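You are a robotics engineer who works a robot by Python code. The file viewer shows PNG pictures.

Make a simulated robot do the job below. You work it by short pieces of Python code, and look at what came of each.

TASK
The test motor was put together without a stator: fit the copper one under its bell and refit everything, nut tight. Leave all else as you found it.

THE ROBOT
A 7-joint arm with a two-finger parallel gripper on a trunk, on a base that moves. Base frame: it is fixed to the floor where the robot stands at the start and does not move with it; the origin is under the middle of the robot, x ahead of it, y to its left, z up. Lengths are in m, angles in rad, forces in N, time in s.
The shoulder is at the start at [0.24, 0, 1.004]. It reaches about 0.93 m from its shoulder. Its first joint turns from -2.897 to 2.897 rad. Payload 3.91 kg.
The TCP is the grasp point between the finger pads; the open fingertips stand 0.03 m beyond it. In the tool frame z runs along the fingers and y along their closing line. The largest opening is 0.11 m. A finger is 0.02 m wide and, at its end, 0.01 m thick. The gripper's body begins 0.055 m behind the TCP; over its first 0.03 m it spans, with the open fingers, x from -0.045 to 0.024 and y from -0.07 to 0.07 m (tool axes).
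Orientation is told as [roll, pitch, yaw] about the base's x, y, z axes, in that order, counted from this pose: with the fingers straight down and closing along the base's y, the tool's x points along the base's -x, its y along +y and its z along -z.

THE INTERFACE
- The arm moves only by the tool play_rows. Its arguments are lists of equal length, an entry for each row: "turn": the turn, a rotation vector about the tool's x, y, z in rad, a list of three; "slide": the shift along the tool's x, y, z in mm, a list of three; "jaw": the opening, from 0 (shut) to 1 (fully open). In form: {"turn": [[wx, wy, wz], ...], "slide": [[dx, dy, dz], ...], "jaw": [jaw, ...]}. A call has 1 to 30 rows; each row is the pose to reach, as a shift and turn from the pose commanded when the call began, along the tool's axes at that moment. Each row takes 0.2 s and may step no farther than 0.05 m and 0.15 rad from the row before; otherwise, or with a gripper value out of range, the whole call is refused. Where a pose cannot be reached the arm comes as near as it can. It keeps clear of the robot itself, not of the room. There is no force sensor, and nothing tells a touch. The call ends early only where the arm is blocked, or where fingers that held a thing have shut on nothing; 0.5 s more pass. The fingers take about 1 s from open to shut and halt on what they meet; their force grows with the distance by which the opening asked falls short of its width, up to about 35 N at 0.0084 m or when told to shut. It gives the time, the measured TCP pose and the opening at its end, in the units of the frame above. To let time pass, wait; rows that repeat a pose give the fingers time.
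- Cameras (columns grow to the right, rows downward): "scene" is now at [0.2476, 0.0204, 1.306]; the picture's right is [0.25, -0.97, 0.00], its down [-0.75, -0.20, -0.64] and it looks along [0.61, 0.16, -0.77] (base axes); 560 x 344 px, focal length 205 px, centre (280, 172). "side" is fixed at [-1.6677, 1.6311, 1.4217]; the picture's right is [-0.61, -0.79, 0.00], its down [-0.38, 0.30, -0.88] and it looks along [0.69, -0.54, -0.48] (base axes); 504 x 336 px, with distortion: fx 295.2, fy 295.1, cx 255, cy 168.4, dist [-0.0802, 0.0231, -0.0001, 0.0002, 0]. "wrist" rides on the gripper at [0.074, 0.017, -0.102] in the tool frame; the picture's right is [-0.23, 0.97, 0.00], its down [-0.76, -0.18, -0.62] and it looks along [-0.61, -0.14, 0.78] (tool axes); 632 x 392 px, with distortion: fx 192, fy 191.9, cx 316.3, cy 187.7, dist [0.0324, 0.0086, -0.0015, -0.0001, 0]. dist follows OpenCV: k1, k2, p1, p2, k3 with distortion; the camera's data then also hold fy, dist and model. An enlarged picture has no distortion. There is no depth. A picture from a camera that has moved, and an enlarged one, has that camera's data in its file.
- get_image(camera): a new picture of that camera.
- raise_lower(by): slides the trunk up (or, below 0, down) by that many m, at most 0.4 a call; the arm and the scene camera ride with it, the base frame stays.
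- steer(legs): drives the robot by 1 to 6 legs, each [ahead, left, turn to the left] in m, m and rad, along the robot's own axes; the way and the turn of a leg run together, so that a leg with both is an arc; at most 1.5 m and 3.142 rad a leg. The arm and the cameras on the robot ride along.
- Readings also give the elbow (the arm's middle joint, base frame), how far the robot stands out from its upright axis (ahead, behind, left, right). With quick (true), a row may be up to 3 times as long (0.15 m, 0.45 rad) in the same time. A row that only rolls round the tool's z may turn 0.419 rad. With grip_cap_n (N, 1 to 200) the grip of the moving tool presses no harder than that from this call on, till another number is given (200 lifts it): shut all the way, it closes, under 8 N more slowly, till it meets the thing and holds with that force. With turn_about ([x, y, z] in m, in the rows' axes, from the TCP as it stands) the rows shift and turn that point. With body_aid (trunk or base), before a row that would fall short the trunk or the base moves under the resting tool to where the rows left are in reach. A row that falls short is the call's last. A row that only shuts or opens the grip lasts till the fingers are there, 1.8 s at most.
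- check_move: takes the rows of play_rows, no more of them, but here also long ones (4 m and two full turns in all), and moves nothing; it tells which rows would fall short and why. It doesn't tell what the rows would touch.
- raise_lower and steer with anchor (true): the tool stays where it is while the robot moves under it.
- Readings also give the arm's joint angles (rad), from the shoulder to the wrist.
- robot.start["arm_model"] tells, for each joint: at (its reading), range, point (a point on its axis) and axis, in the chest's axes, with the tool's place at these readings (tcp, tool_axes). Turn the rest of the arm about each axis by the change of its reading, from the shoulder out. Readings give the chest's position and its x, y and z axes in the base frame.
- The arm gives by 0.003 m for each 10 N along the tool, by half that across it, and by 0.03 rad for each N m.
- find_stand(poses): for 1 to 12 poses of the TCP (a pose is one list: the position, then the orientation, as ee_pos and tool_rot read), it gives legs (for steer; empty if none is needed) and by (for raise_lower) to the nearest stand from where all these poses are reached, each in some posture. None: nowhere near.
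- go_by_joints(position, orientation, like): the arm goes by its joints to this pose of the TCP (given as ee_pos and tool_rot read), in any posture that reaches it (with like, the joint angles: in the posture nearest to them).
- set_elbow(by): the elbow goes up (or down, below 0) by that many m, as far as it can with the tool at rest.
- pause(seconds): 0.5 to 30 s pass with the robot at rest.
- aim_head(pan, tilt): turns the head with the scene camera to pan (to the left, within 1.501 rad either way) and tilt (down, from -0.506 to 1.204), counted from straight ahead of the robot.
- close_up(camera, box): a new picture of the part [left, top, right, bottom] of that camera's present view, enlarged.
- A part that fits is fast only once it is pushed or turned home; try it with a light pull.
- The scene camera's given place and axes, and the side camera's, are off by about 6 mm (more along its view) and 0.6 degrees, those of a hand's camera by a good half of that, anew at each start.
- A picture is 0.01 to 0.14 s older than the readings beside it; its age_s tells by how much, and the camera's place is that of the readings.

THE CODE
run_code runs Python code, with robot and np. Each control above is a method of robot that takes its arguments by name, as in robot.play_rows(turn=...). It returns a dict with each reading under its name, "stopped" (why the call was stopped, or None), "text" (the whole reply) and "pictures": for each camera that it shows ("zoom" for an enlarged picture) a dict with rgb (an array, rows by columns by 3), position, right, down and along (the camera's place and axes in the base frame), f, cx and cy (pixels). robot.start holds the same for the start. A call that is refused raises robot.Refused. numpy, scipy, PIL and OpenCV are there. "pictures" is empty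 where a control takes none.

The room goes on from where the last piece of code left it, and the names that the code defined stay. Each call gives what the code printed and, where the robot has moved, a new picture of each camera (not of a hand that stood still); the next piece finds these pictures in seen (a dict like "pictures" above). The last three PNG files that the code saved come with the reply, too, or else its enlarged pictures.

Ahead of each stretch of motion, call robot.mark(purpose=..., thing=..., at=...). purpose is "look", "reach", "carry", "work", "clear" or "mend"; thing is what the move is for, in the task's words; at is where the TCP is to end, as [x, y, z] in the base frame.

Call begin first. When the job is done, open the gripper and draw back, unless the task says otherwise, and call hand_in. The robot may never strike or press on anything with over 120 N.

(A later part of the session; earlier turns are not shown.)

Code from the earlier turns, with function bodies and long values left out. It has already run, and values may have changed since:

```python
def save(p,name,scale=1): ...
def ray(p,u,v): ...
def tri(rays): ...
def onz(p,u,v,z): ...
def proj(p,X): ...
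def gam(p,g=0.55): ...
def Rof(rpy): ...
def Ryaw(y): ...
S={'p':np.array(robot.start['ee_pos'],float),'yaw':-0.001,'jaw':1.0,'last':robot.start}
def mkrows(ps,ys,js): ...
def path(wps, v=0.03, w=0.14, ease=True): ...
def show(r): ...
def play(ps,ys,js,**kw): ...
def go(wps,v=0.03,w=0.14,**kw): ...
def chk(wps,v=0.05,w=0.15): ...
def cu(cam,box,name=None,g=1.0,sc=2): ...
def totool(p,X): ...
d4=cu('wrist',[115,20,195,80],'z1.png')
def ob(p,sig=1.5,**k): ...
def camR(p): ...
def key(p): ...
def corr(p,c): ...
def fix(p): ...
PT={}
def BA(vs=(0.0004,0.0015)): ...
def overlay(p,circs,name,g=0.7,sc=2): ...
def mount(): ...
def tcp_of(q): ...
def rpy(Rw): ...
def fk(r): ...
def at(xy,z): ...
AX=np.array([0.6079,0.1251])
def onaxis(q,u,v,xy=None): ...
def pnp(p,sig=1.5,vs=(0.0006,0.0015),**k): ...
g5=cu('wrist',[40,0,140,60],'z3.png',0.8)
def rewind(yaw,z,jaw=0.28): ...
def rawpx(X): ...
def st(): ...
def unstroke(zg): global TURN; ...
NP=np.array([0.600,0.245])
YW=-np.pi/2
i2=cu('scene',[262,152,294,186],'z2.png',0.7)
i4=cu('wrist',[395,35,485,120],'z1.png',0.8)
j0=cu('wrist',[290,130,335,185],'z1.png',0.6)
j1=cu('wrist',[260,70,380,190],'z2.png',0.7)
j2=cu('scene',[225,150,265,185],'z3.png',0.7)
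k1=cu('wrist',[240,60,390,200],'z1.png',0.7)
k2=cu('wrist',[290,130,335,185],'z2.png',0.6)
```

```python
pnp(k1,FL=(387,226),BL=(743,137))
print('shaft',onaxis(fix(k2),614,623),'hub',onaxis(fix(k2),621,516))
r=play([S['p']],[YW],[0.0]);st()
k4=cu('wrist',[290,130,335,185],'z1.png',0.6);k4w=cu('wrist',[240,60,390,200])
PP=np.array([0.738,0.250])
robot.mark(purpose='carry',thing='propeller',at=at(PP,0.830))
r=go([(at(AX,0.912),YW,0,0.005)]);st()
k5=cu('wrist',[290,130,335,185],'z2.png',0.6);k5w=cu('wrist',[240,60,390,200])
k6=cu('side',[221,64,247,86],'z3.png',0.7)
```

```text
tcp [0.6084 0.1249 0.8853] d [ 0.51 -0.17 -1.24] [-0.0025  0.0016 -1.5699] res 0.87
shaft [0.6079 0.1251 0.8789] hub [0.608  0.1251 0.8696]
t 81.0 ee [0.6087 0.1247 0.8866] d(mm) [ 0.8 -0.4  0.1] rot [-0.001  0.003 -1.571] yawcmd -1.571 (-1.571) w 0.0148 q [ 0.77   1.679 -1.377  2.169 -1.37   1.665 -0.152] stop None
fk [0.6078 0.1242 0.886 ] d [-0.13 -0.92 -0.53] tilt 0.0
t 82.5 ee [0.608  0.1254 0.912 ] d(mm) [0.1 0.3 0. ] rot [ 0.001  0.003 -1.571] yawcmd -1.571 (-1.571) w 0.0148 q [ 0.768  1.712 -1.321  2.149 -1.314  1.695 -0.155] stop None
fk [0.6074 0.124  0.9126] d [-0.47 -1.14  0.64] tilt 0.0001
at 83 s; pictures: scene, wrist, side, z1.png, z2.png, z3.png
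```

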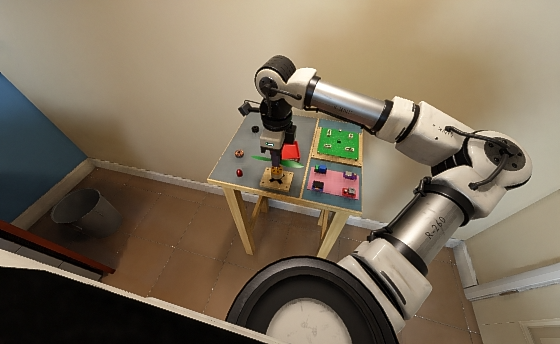

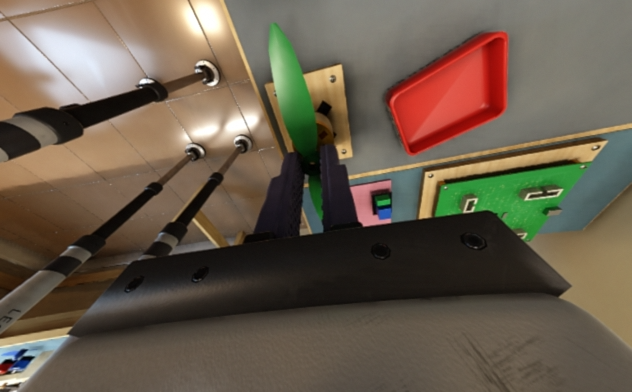

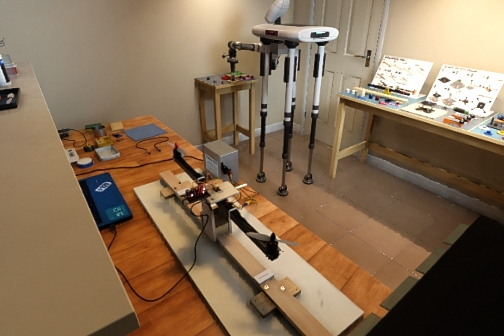

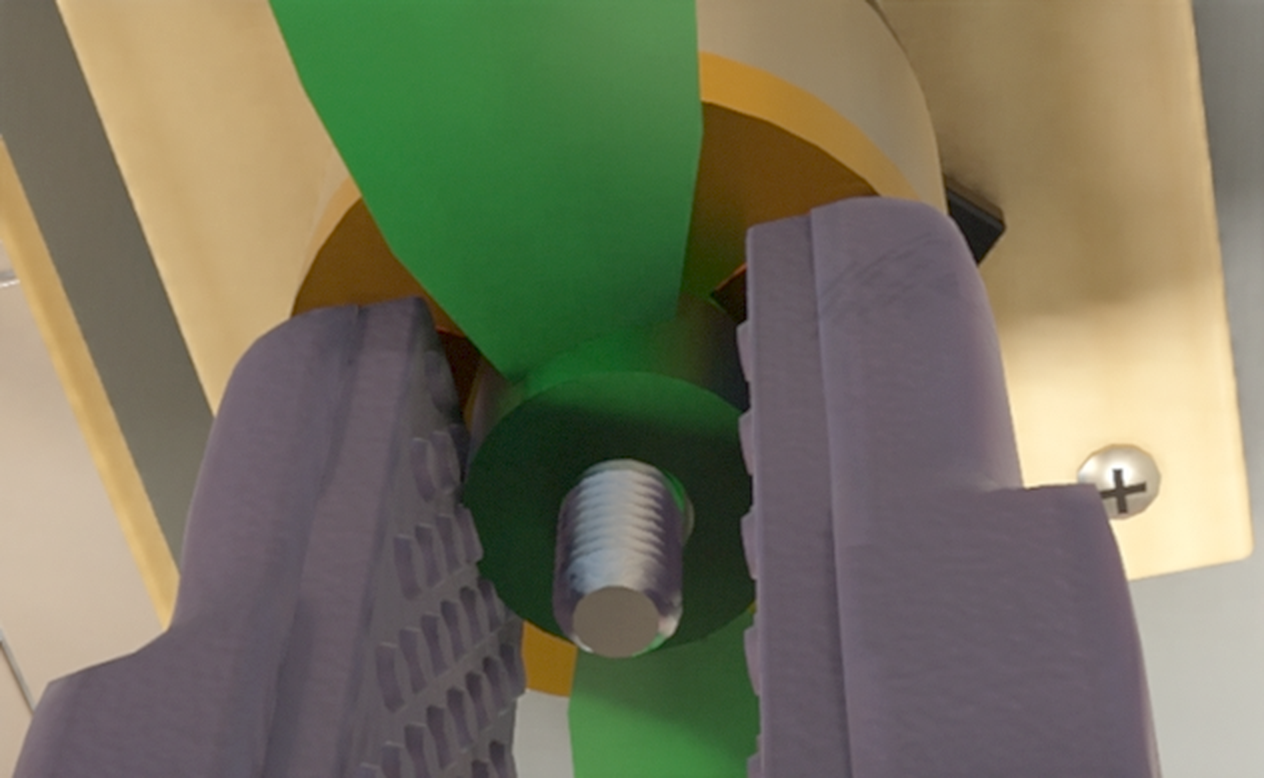

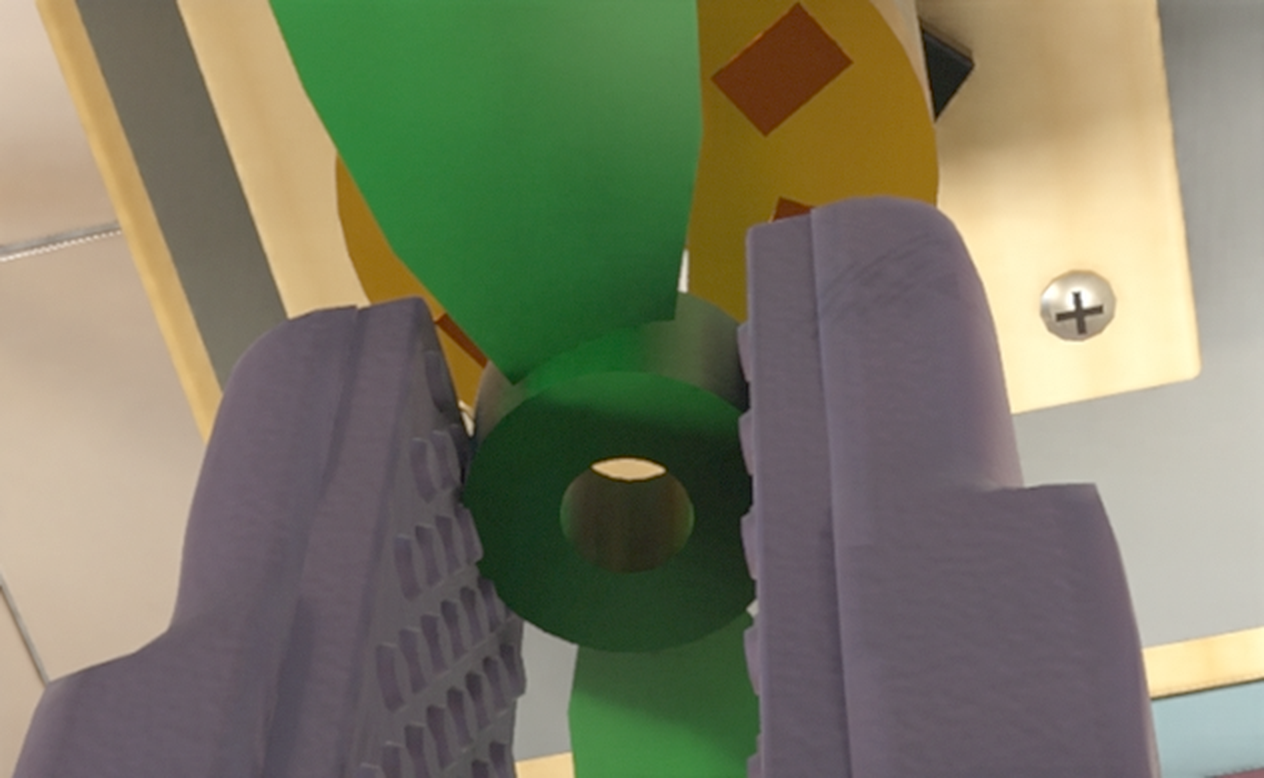

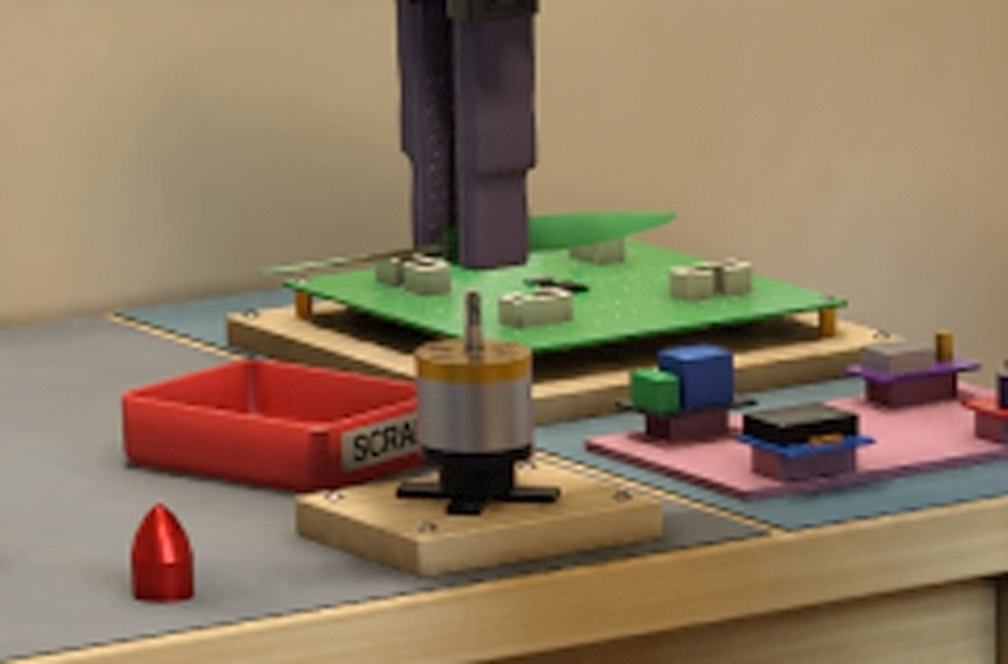

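```python
r=go([(at(AX+[0.01,0.012],0.917),YW,0,0.02),(at(PP-[0.012,0.012],0.905),YW,0,0.035),(at(PP,0.88),YW,0),(at(PP,0.84),YW,0,0.02),(at(PP,0.8292),YW,0,0.004)]);st()
l1=cu('wrist',[290,130,335,185],'z1.png',0.6)
l2=cu('scene',[262,152,294,186],'z2.png',0.7)
l3=cu('side',[200,66,236,88],'z3.png',0.7)
```

```text
t 85.1 ee [0.7381 0.25   0.8311] d(mm) [0.1 0.  1.9] rot [ 0.001  0.003 -1.571] yawcmd -1.571 (-1.571) w 0.0148 q [ 0.325  1.639 -1.559  1.573 -1.501  1.58  -0.323] stop None
fk [0.738  0.2486 0.8299] d [ 0.05 -1.45  0.66] tilt 0.0
at 85 s; pictures: scene, wrist, side, z1.png, z2.png, z3.png
```

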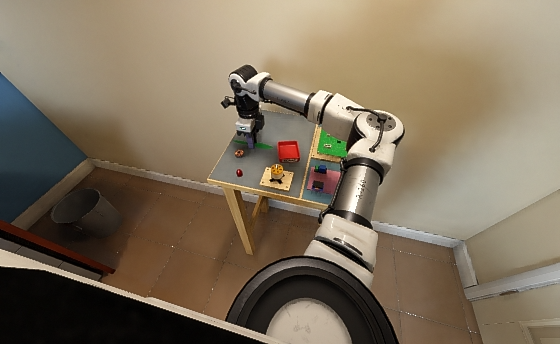

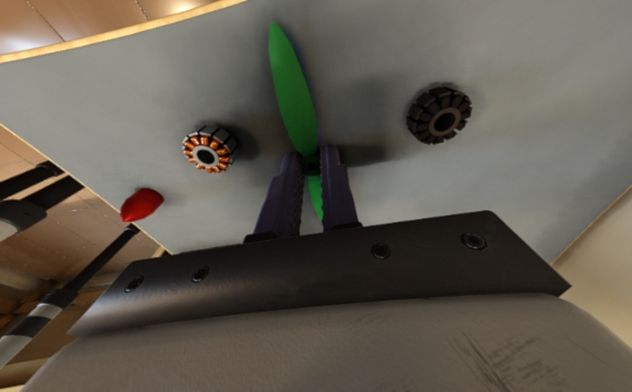

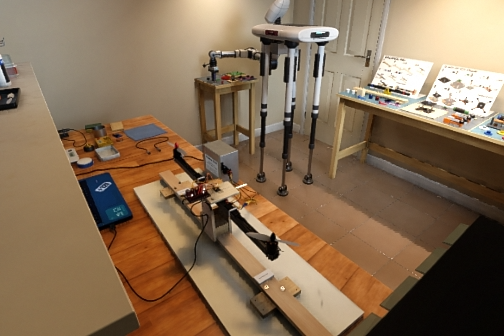

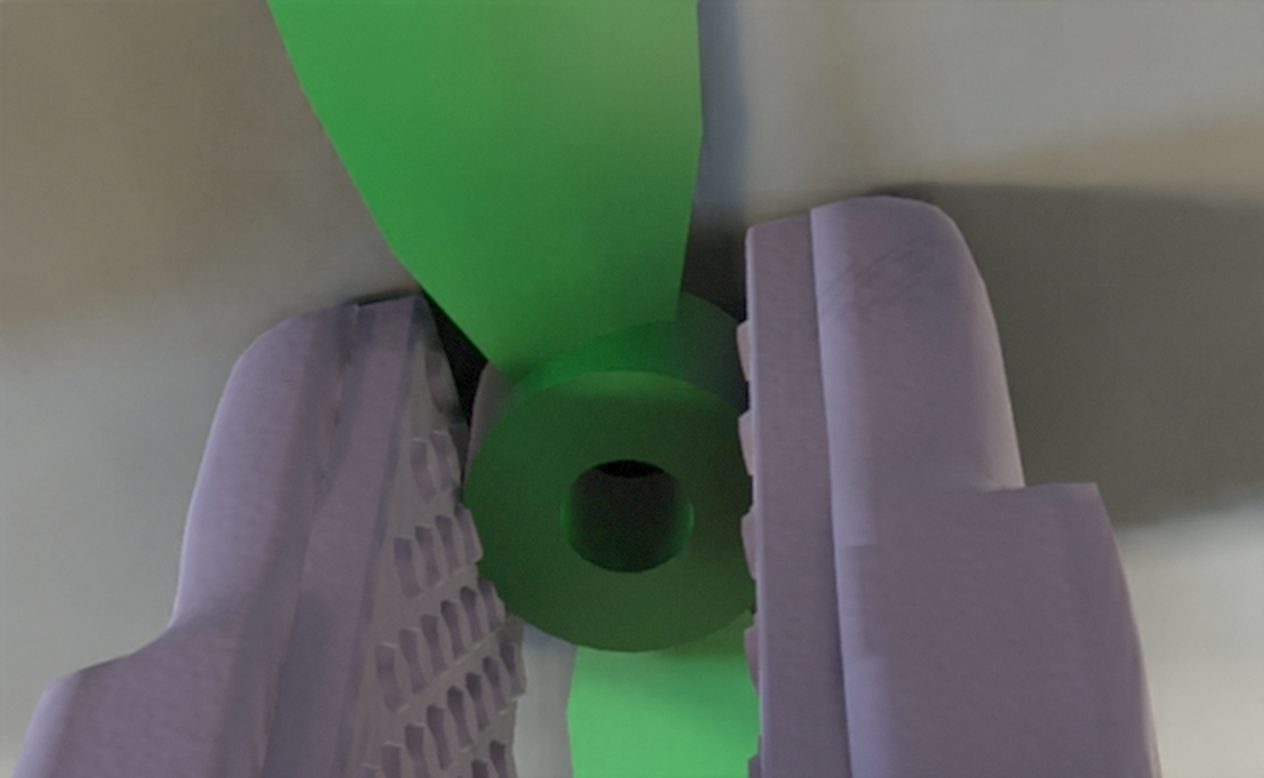

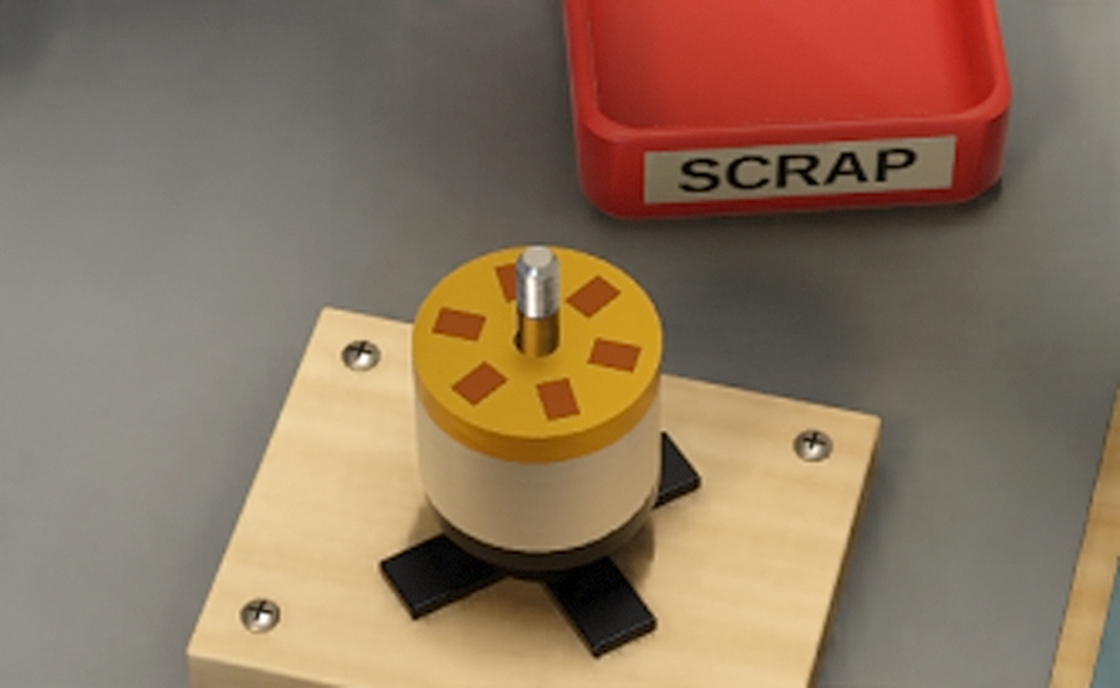

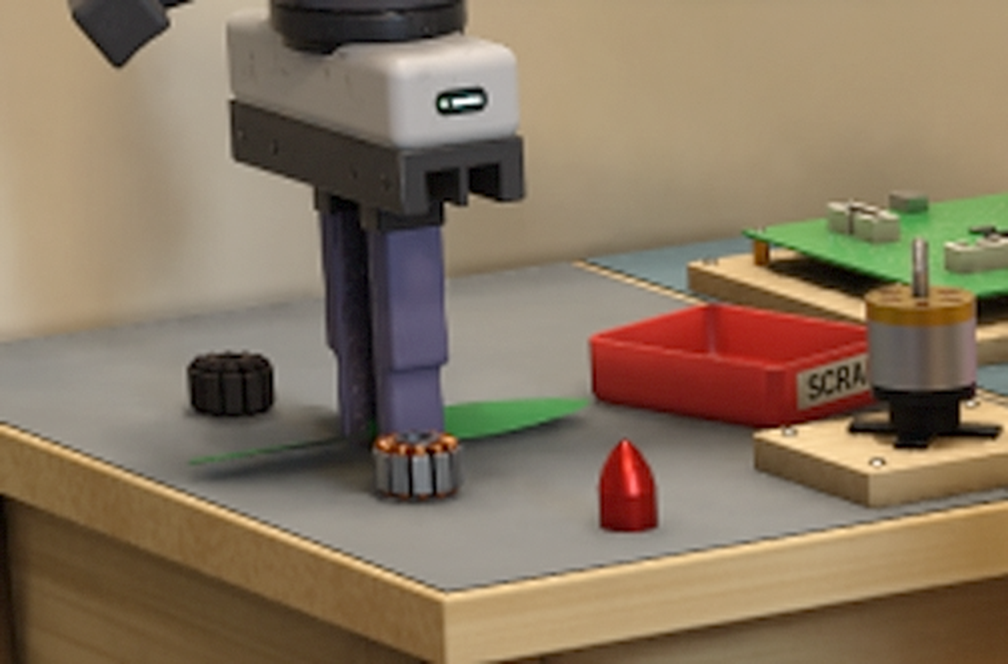

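```python
robot.mark(purpose='clear',thing='propeller',at=at(PP,0.87))
r=play([np.array(at(PP,0.8286))]*2,[YW]*2,[0,0.28]);st()
m0=cu('wrist',[290,130,335,185]);m0w=cu('wrist',[110,100,350,240])
r=go([(at(PP,0.86),YW,0.28,0.016)])
robot.mark(purpose='reach',thing='bell',at=at(AX,0.865))
r=go([(at(PP-[0.02,0.02],0.905),YW,0.35),(at(AX+[0.012,0.012],0.916),YW,0.48,0.035),(at(AX,0.90),YW,0.48,0.015),(at(AX,0.865),YW,0.48,0.012)]);st()
m1=cu('wrist',[240,60,390,200],'z1.png',0.7)
m2=cu('wrist',[280,125,345,195],'z2.png',0.6)
m3=cu('scene',[225,130,285,180],'z3.png',0.7)
```

```text
t 86.0 ee [0.7381 0.2502 0.8307] d(mm) [0.1 0.2 2.1] rot [ 0.001  0.003 -1.571] yawcmd -1.571 (-1.571) w 0.0308 q [ 0.323  1.639 -1.56   1.573 -1.501  1.58  -0.323] stop None
fk [0.7374 0.2494 0.8296] d [-0.56 -0.63  1.01] tilt 0.0002
t 86.9 ee [0.7373 0.2513 0.8604] d(mm) [-0.7  1.3  0.4] rot [-0.001  0.003 -1.571] yawcmd -1.571 (-1.571) w 0.0307 q [ 0.321  1.679 -1.522  1.562 -1.461  1.616 -0.325] stop None
t 89.5 ee [0.6073 0.1268 0.8654] d(mm) [-0.6  1.7  0.4] rot [-0.001  0.001 -1.569] yawcmd -1.571 (-1.571) w 0.0525 q [ 0.77   1.665 -1.429  2.185 -1.41   1.628 -0.145] stop None
fk [0.6064 0.1259 0.865 ] d [-1.52  0.79  0.  ] tilt 0.0
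at 90 s; pictures: scene, wrist, side, z1.png, z2.png, z3.png
```

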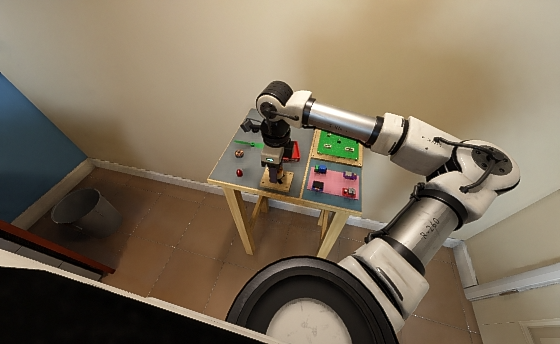

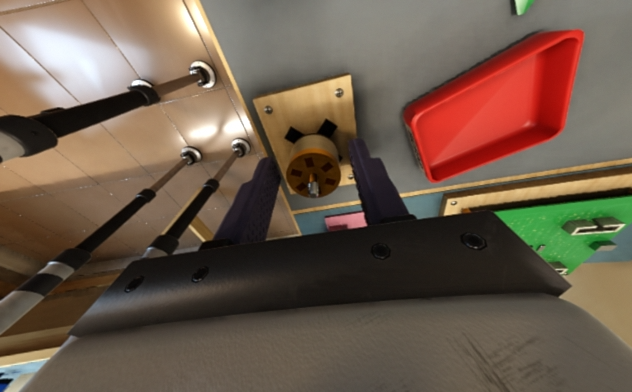

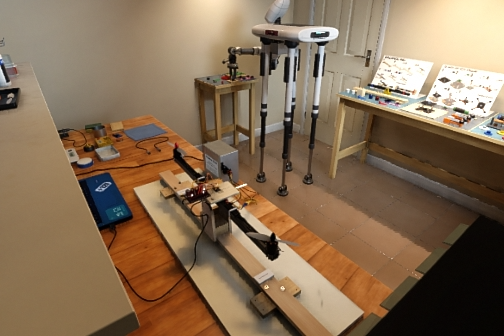

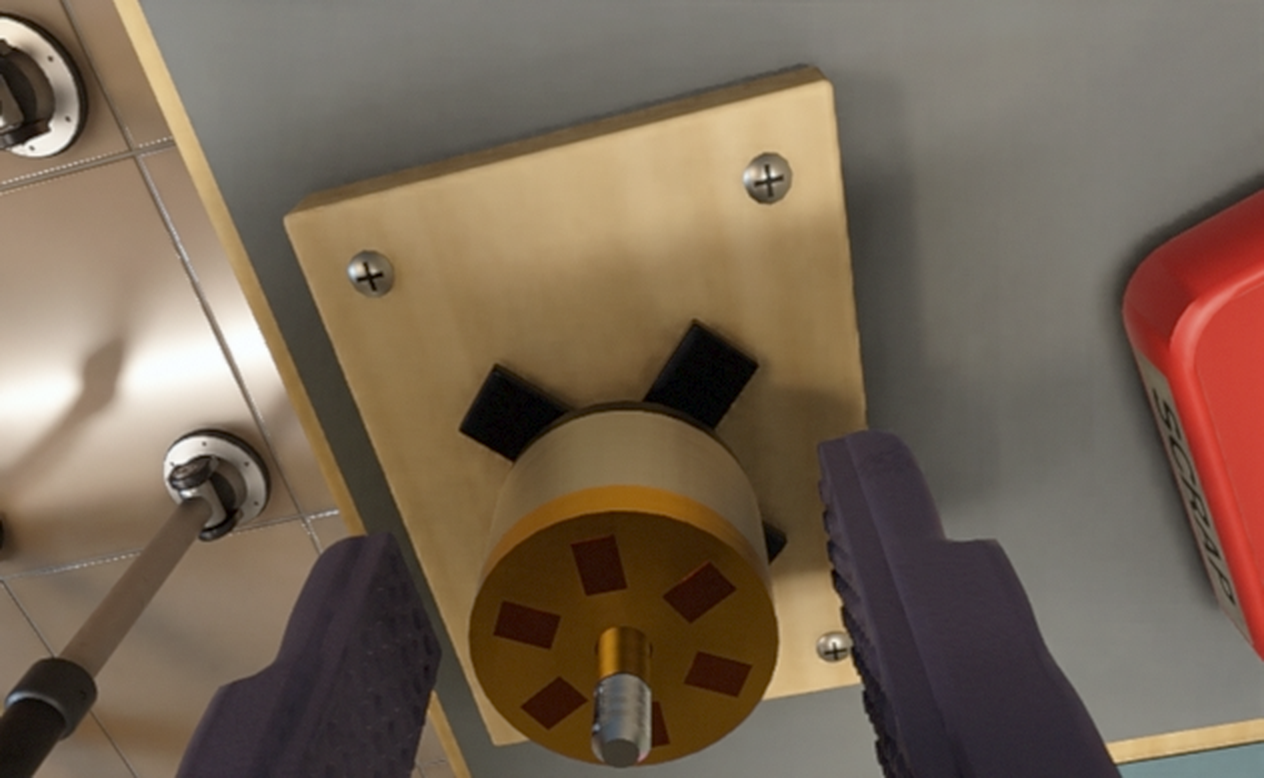

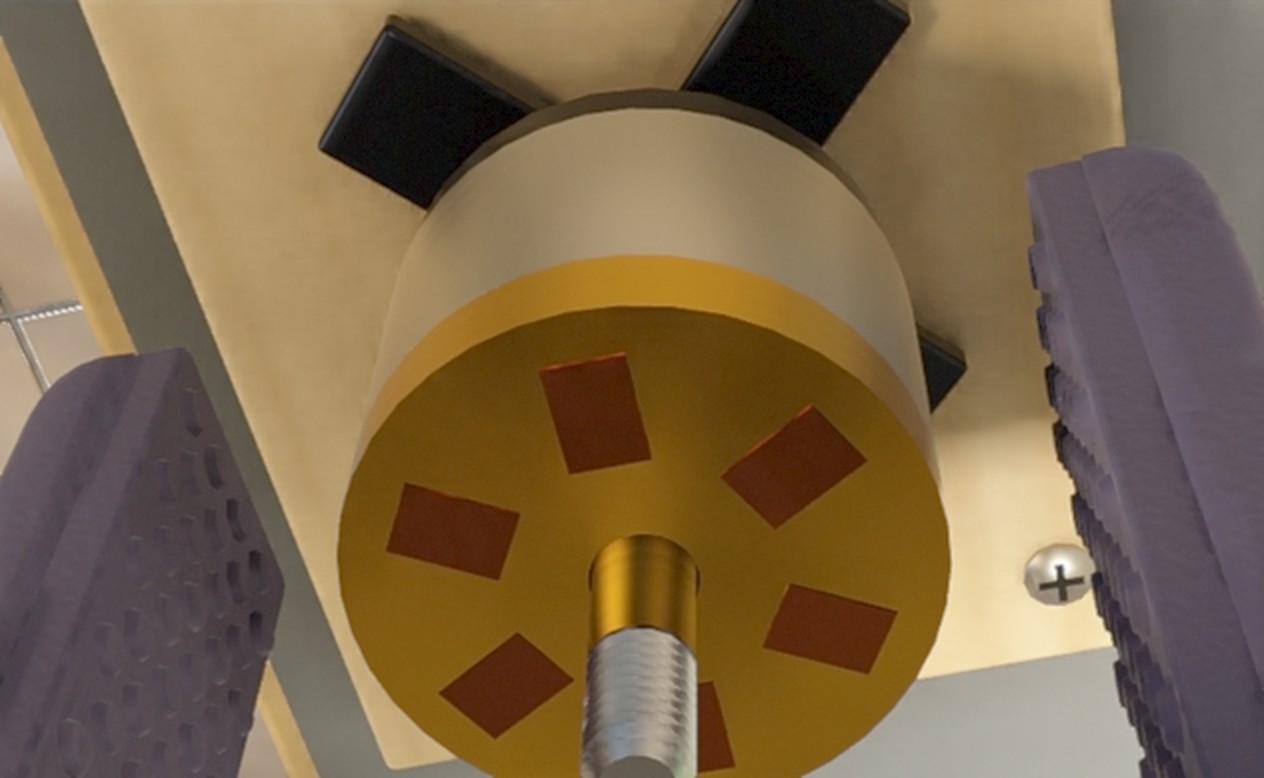

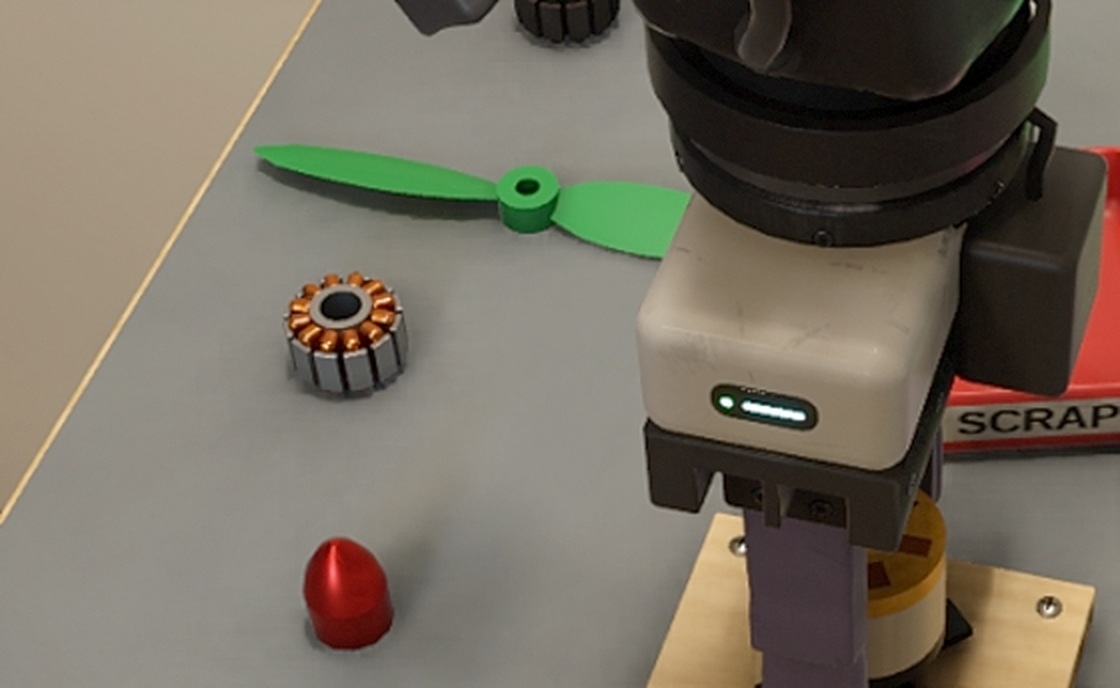

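```python
t,_=pnp(m1,FL=(370,275),BL=(768,180),BR=(835,648))
print('shaft',onaxis(fix(m1),621,753))
PT['SH']=np.array([AX[0],AX[1],0.879])
r=play([S['p']+[0.0004,-0.0004,0]],[YW],[0.0]);st()
m4=cu('wrist',[240,60,390,200],'z1.png',0.7)
BP=np.array([0.668,0.212])
robot.mark(purpose='carry',thing='bell',at=at(BP,0.835))
r=go([(at(AX,0.878),YW,0,0.004),(at(AX,0.918),YW,0,0.007)]);st()
m5=cu('wrist',[240,60,390,200],'z2.png',0.7)
m6=cu('side',[221,64,247,86],'z3.png',0.7)
```

```text
tcp [0.607  0.1263 0.8647] d [-0.86  1.23 -0.27] [-0.0035 -0.0013 -1.5692] res 1.12
shaft [0.6079 0.1251 0.8788]
t 90.6 ee [0.6079 0.1263 0.8661] d(mm) [-0.4  1.6  1.1] rot [-0.001  0.001 -1.569] yawcmd -1.571 (-1.571) w 0.0349 q [ 0.771  1.665 -1.429  2.183 -1.41   1.63  -0.15 ] stop None
fk [0.6071 0.125  0.865 ] d [-1.17  0.31  0.01] tilt 0.0
t 92.8 ee [0.6083 0.125  0.9184] d(mm) [ 0.4 -0.1  0.4] rot [-0.001  0.001 -1.569] yawcmd -1.571 (-1.571) w 0.0349 q [ 0.766  1.721 -1.311  2.143 -1.3    1.702 -0.157] stop None
fk [0.607  0.1241 0.918 ] d [-0.86 -1.04  0.04] tilt 0.0
at 93 s; pictures: scene, wrist, side, z1.png, z2.png, z3.png
```

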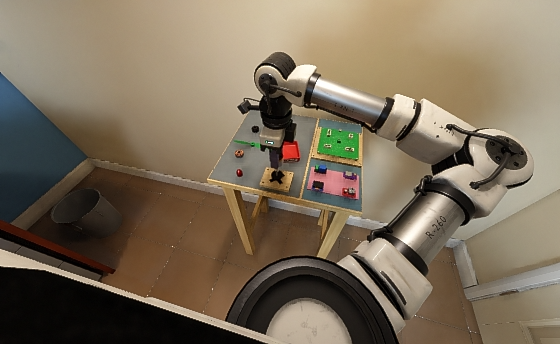

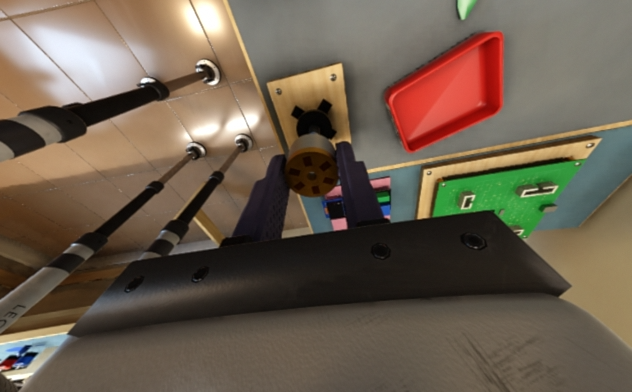

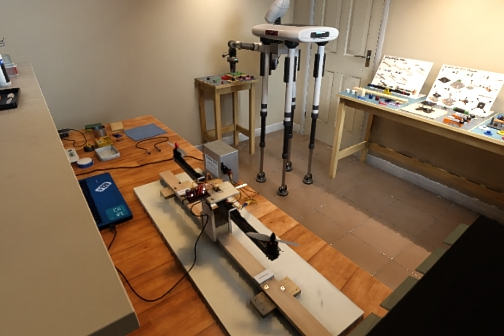

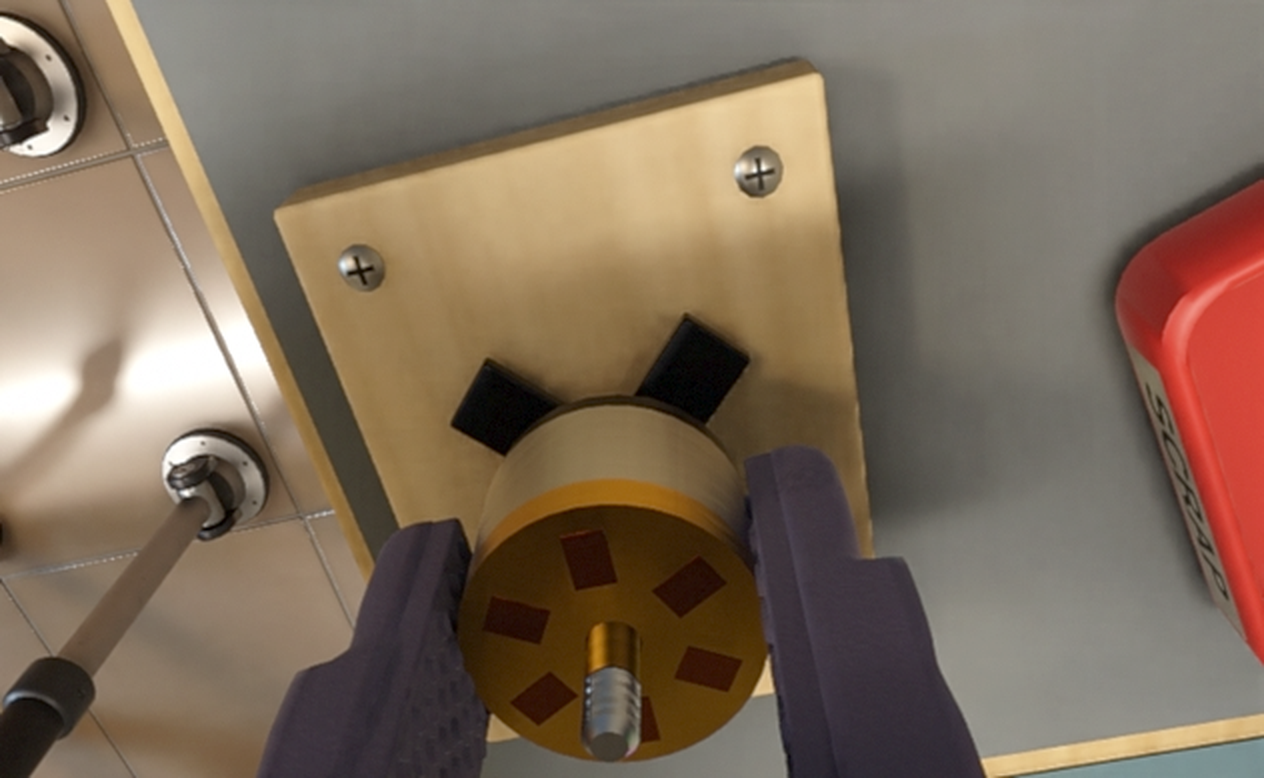

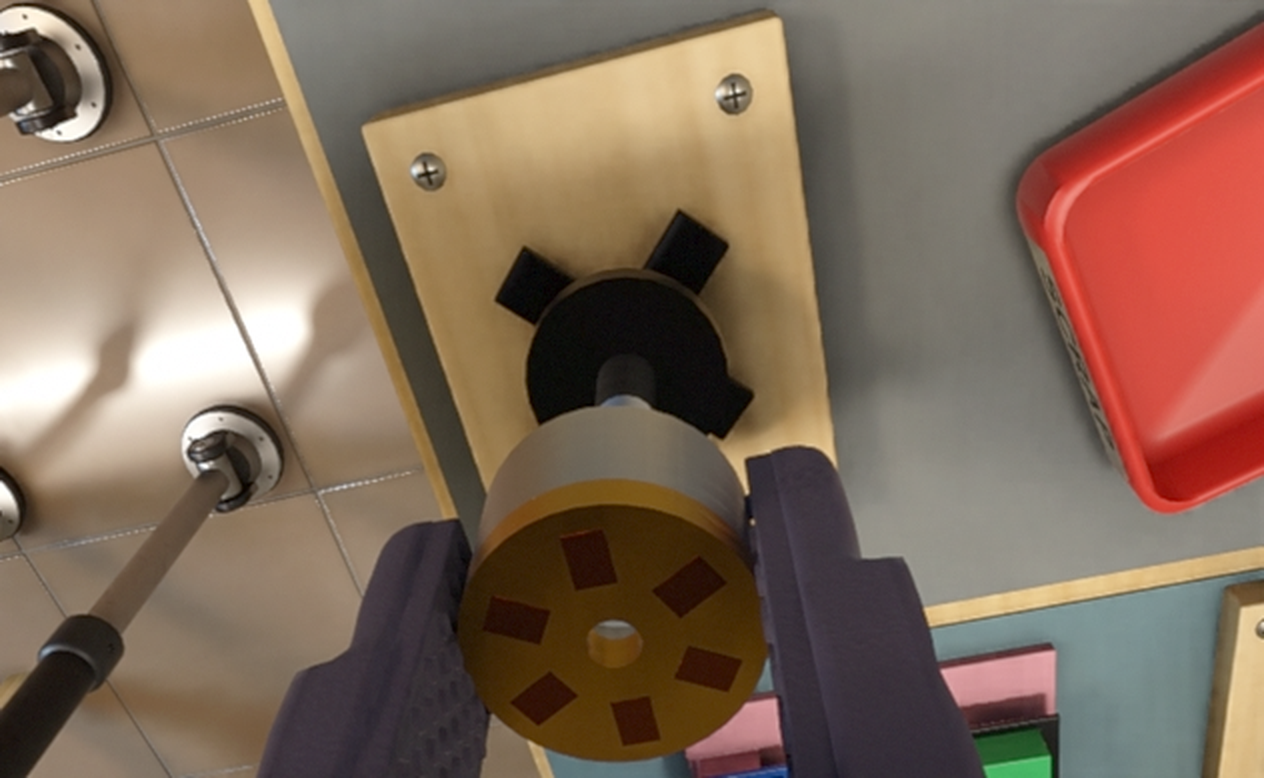

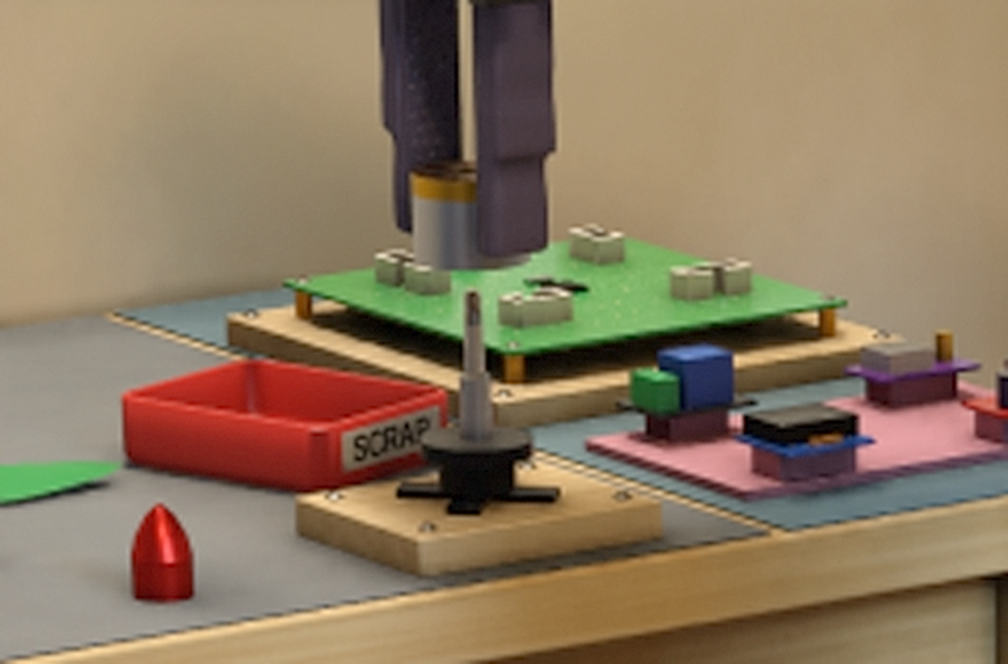

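```python
tb,_=pnp(m4,FL=(361,269),BL=(759,173),SH=(608,746));tb2,_=pnp(m5,FL=(428,172),BL=(734,94))
r=go([(at(AX+[0.01,0.014],0.921),YW,0,0.02),(at(BP-[0.005,0.007],0.91),YW,0),(at(BP,0.885),YW,0),(at(BP,0.845),YW,0,0.02),(at(BP,0.8345),YW,0,0.004)]);st()
o1=cu('wrist',[240,60,390,200],'z1.png',0.7)
o2=cu('scene',[262,156,294,190],'z2.png',0.6)
o3=cu('side',[210,66,246,88],'z3.png',0.7)
```

```text
tcp [0.6081 0.1253 0.865 ] d [-0.24  0.62  0.  ] [-0.0038 -0.0004 -1.5701] res 0.96
tcp [0.6075 0.1248 0.9175] d [-0.4  -0.3  -0.47] [-0.0021  0.0012 -1.57  ] res 0.48
t 95.3 ee [0.6681 0.2106 0.8355] d(mm) [ 0.1 -1.4  1. ] rot [-0.001  0.001 -1.569] yawcmd -1.571 (-1.571) w 0.0349 q [ 0.487  1.653 -1.534  1.887 -1.48   1.578 -0.171] stop None
fk [0.6677 0.2116 0.8356] d [-0.26 -0.36  1.09] tilt 0.0
at 95 s; pictures: scene, wrist, side, z1.png, z2.png, z3.png
```

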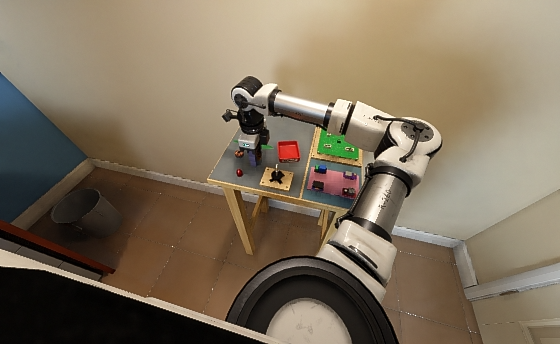

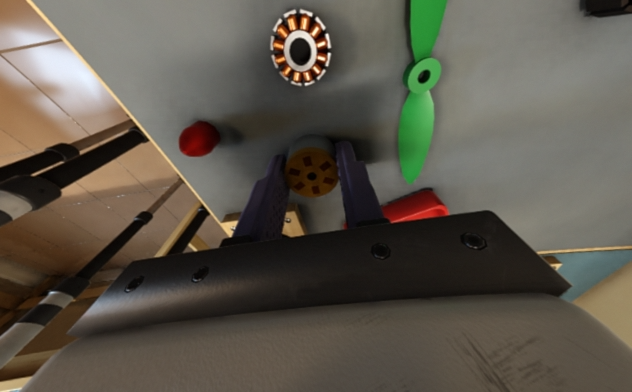

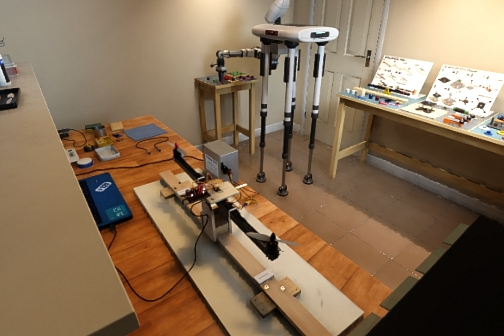

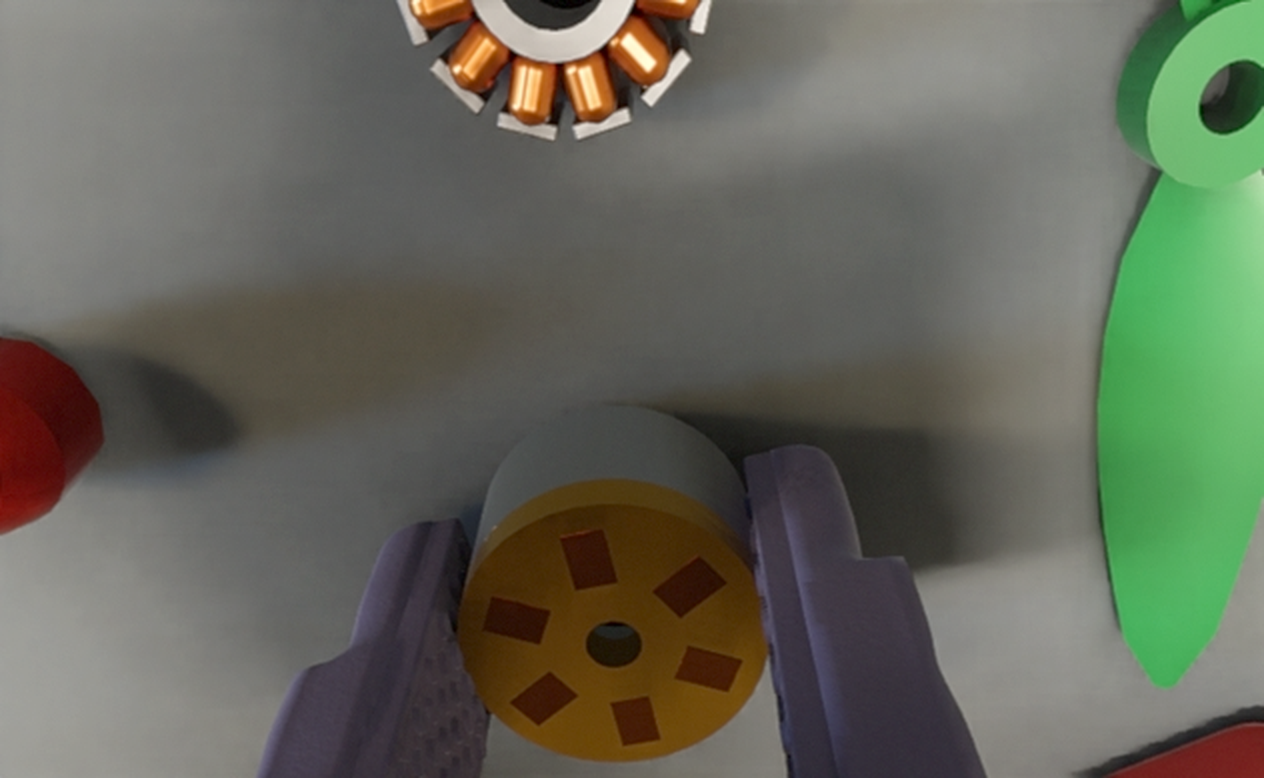

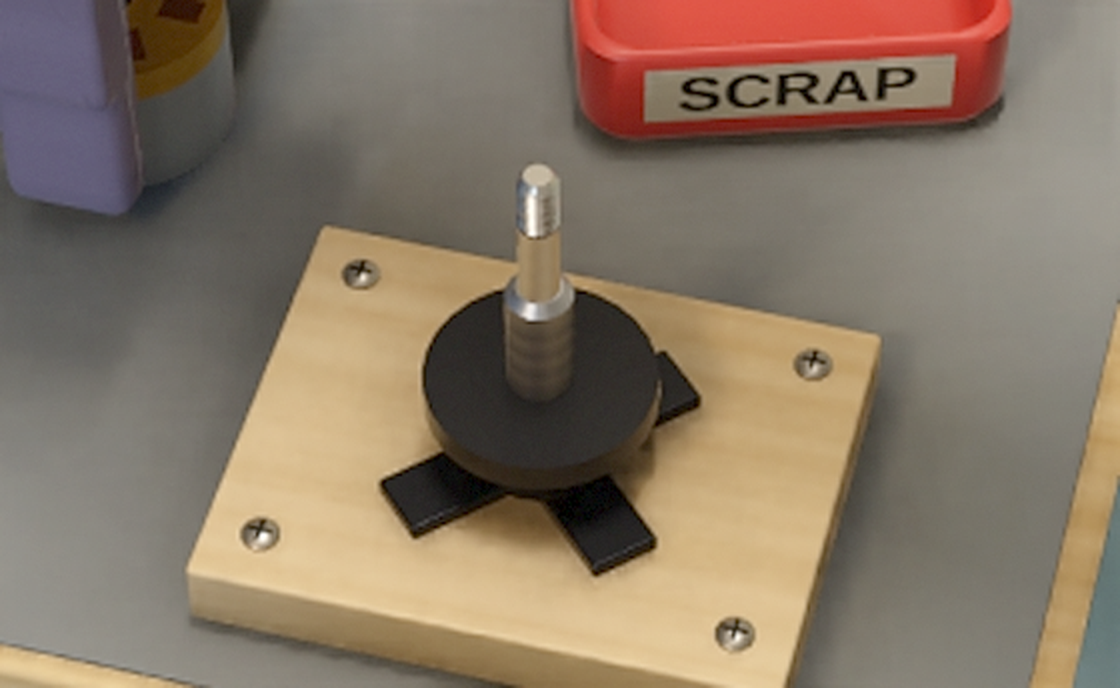

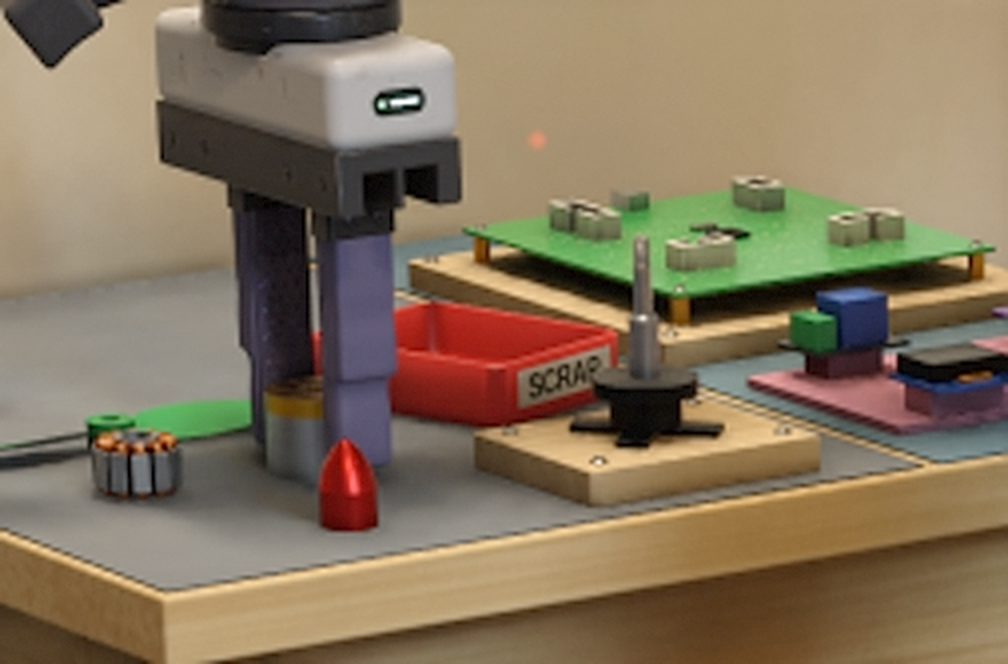

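```python
o4=cu('wrist',[255,0,345,95],'z1.png',0.8)
o5=cu('wrist',[385,0,465,190],'z2.png',0.8)
o6=cu('wrist',[165,105,235,170],'z3.png',0.7)
print('flange',onaxis(fix(o2),541,377),'top',onaxis(fix(o2),538,175),'tube',onaxis(fix(o2),539,296))
```

```text
flange [0.6079 0.1249 0.8351] top [0.6079 0.125  0.8799] tube [0.6079 0.1251 0.8537]
at 95 s; pictures: z1.png, z2.png, z3.png
```

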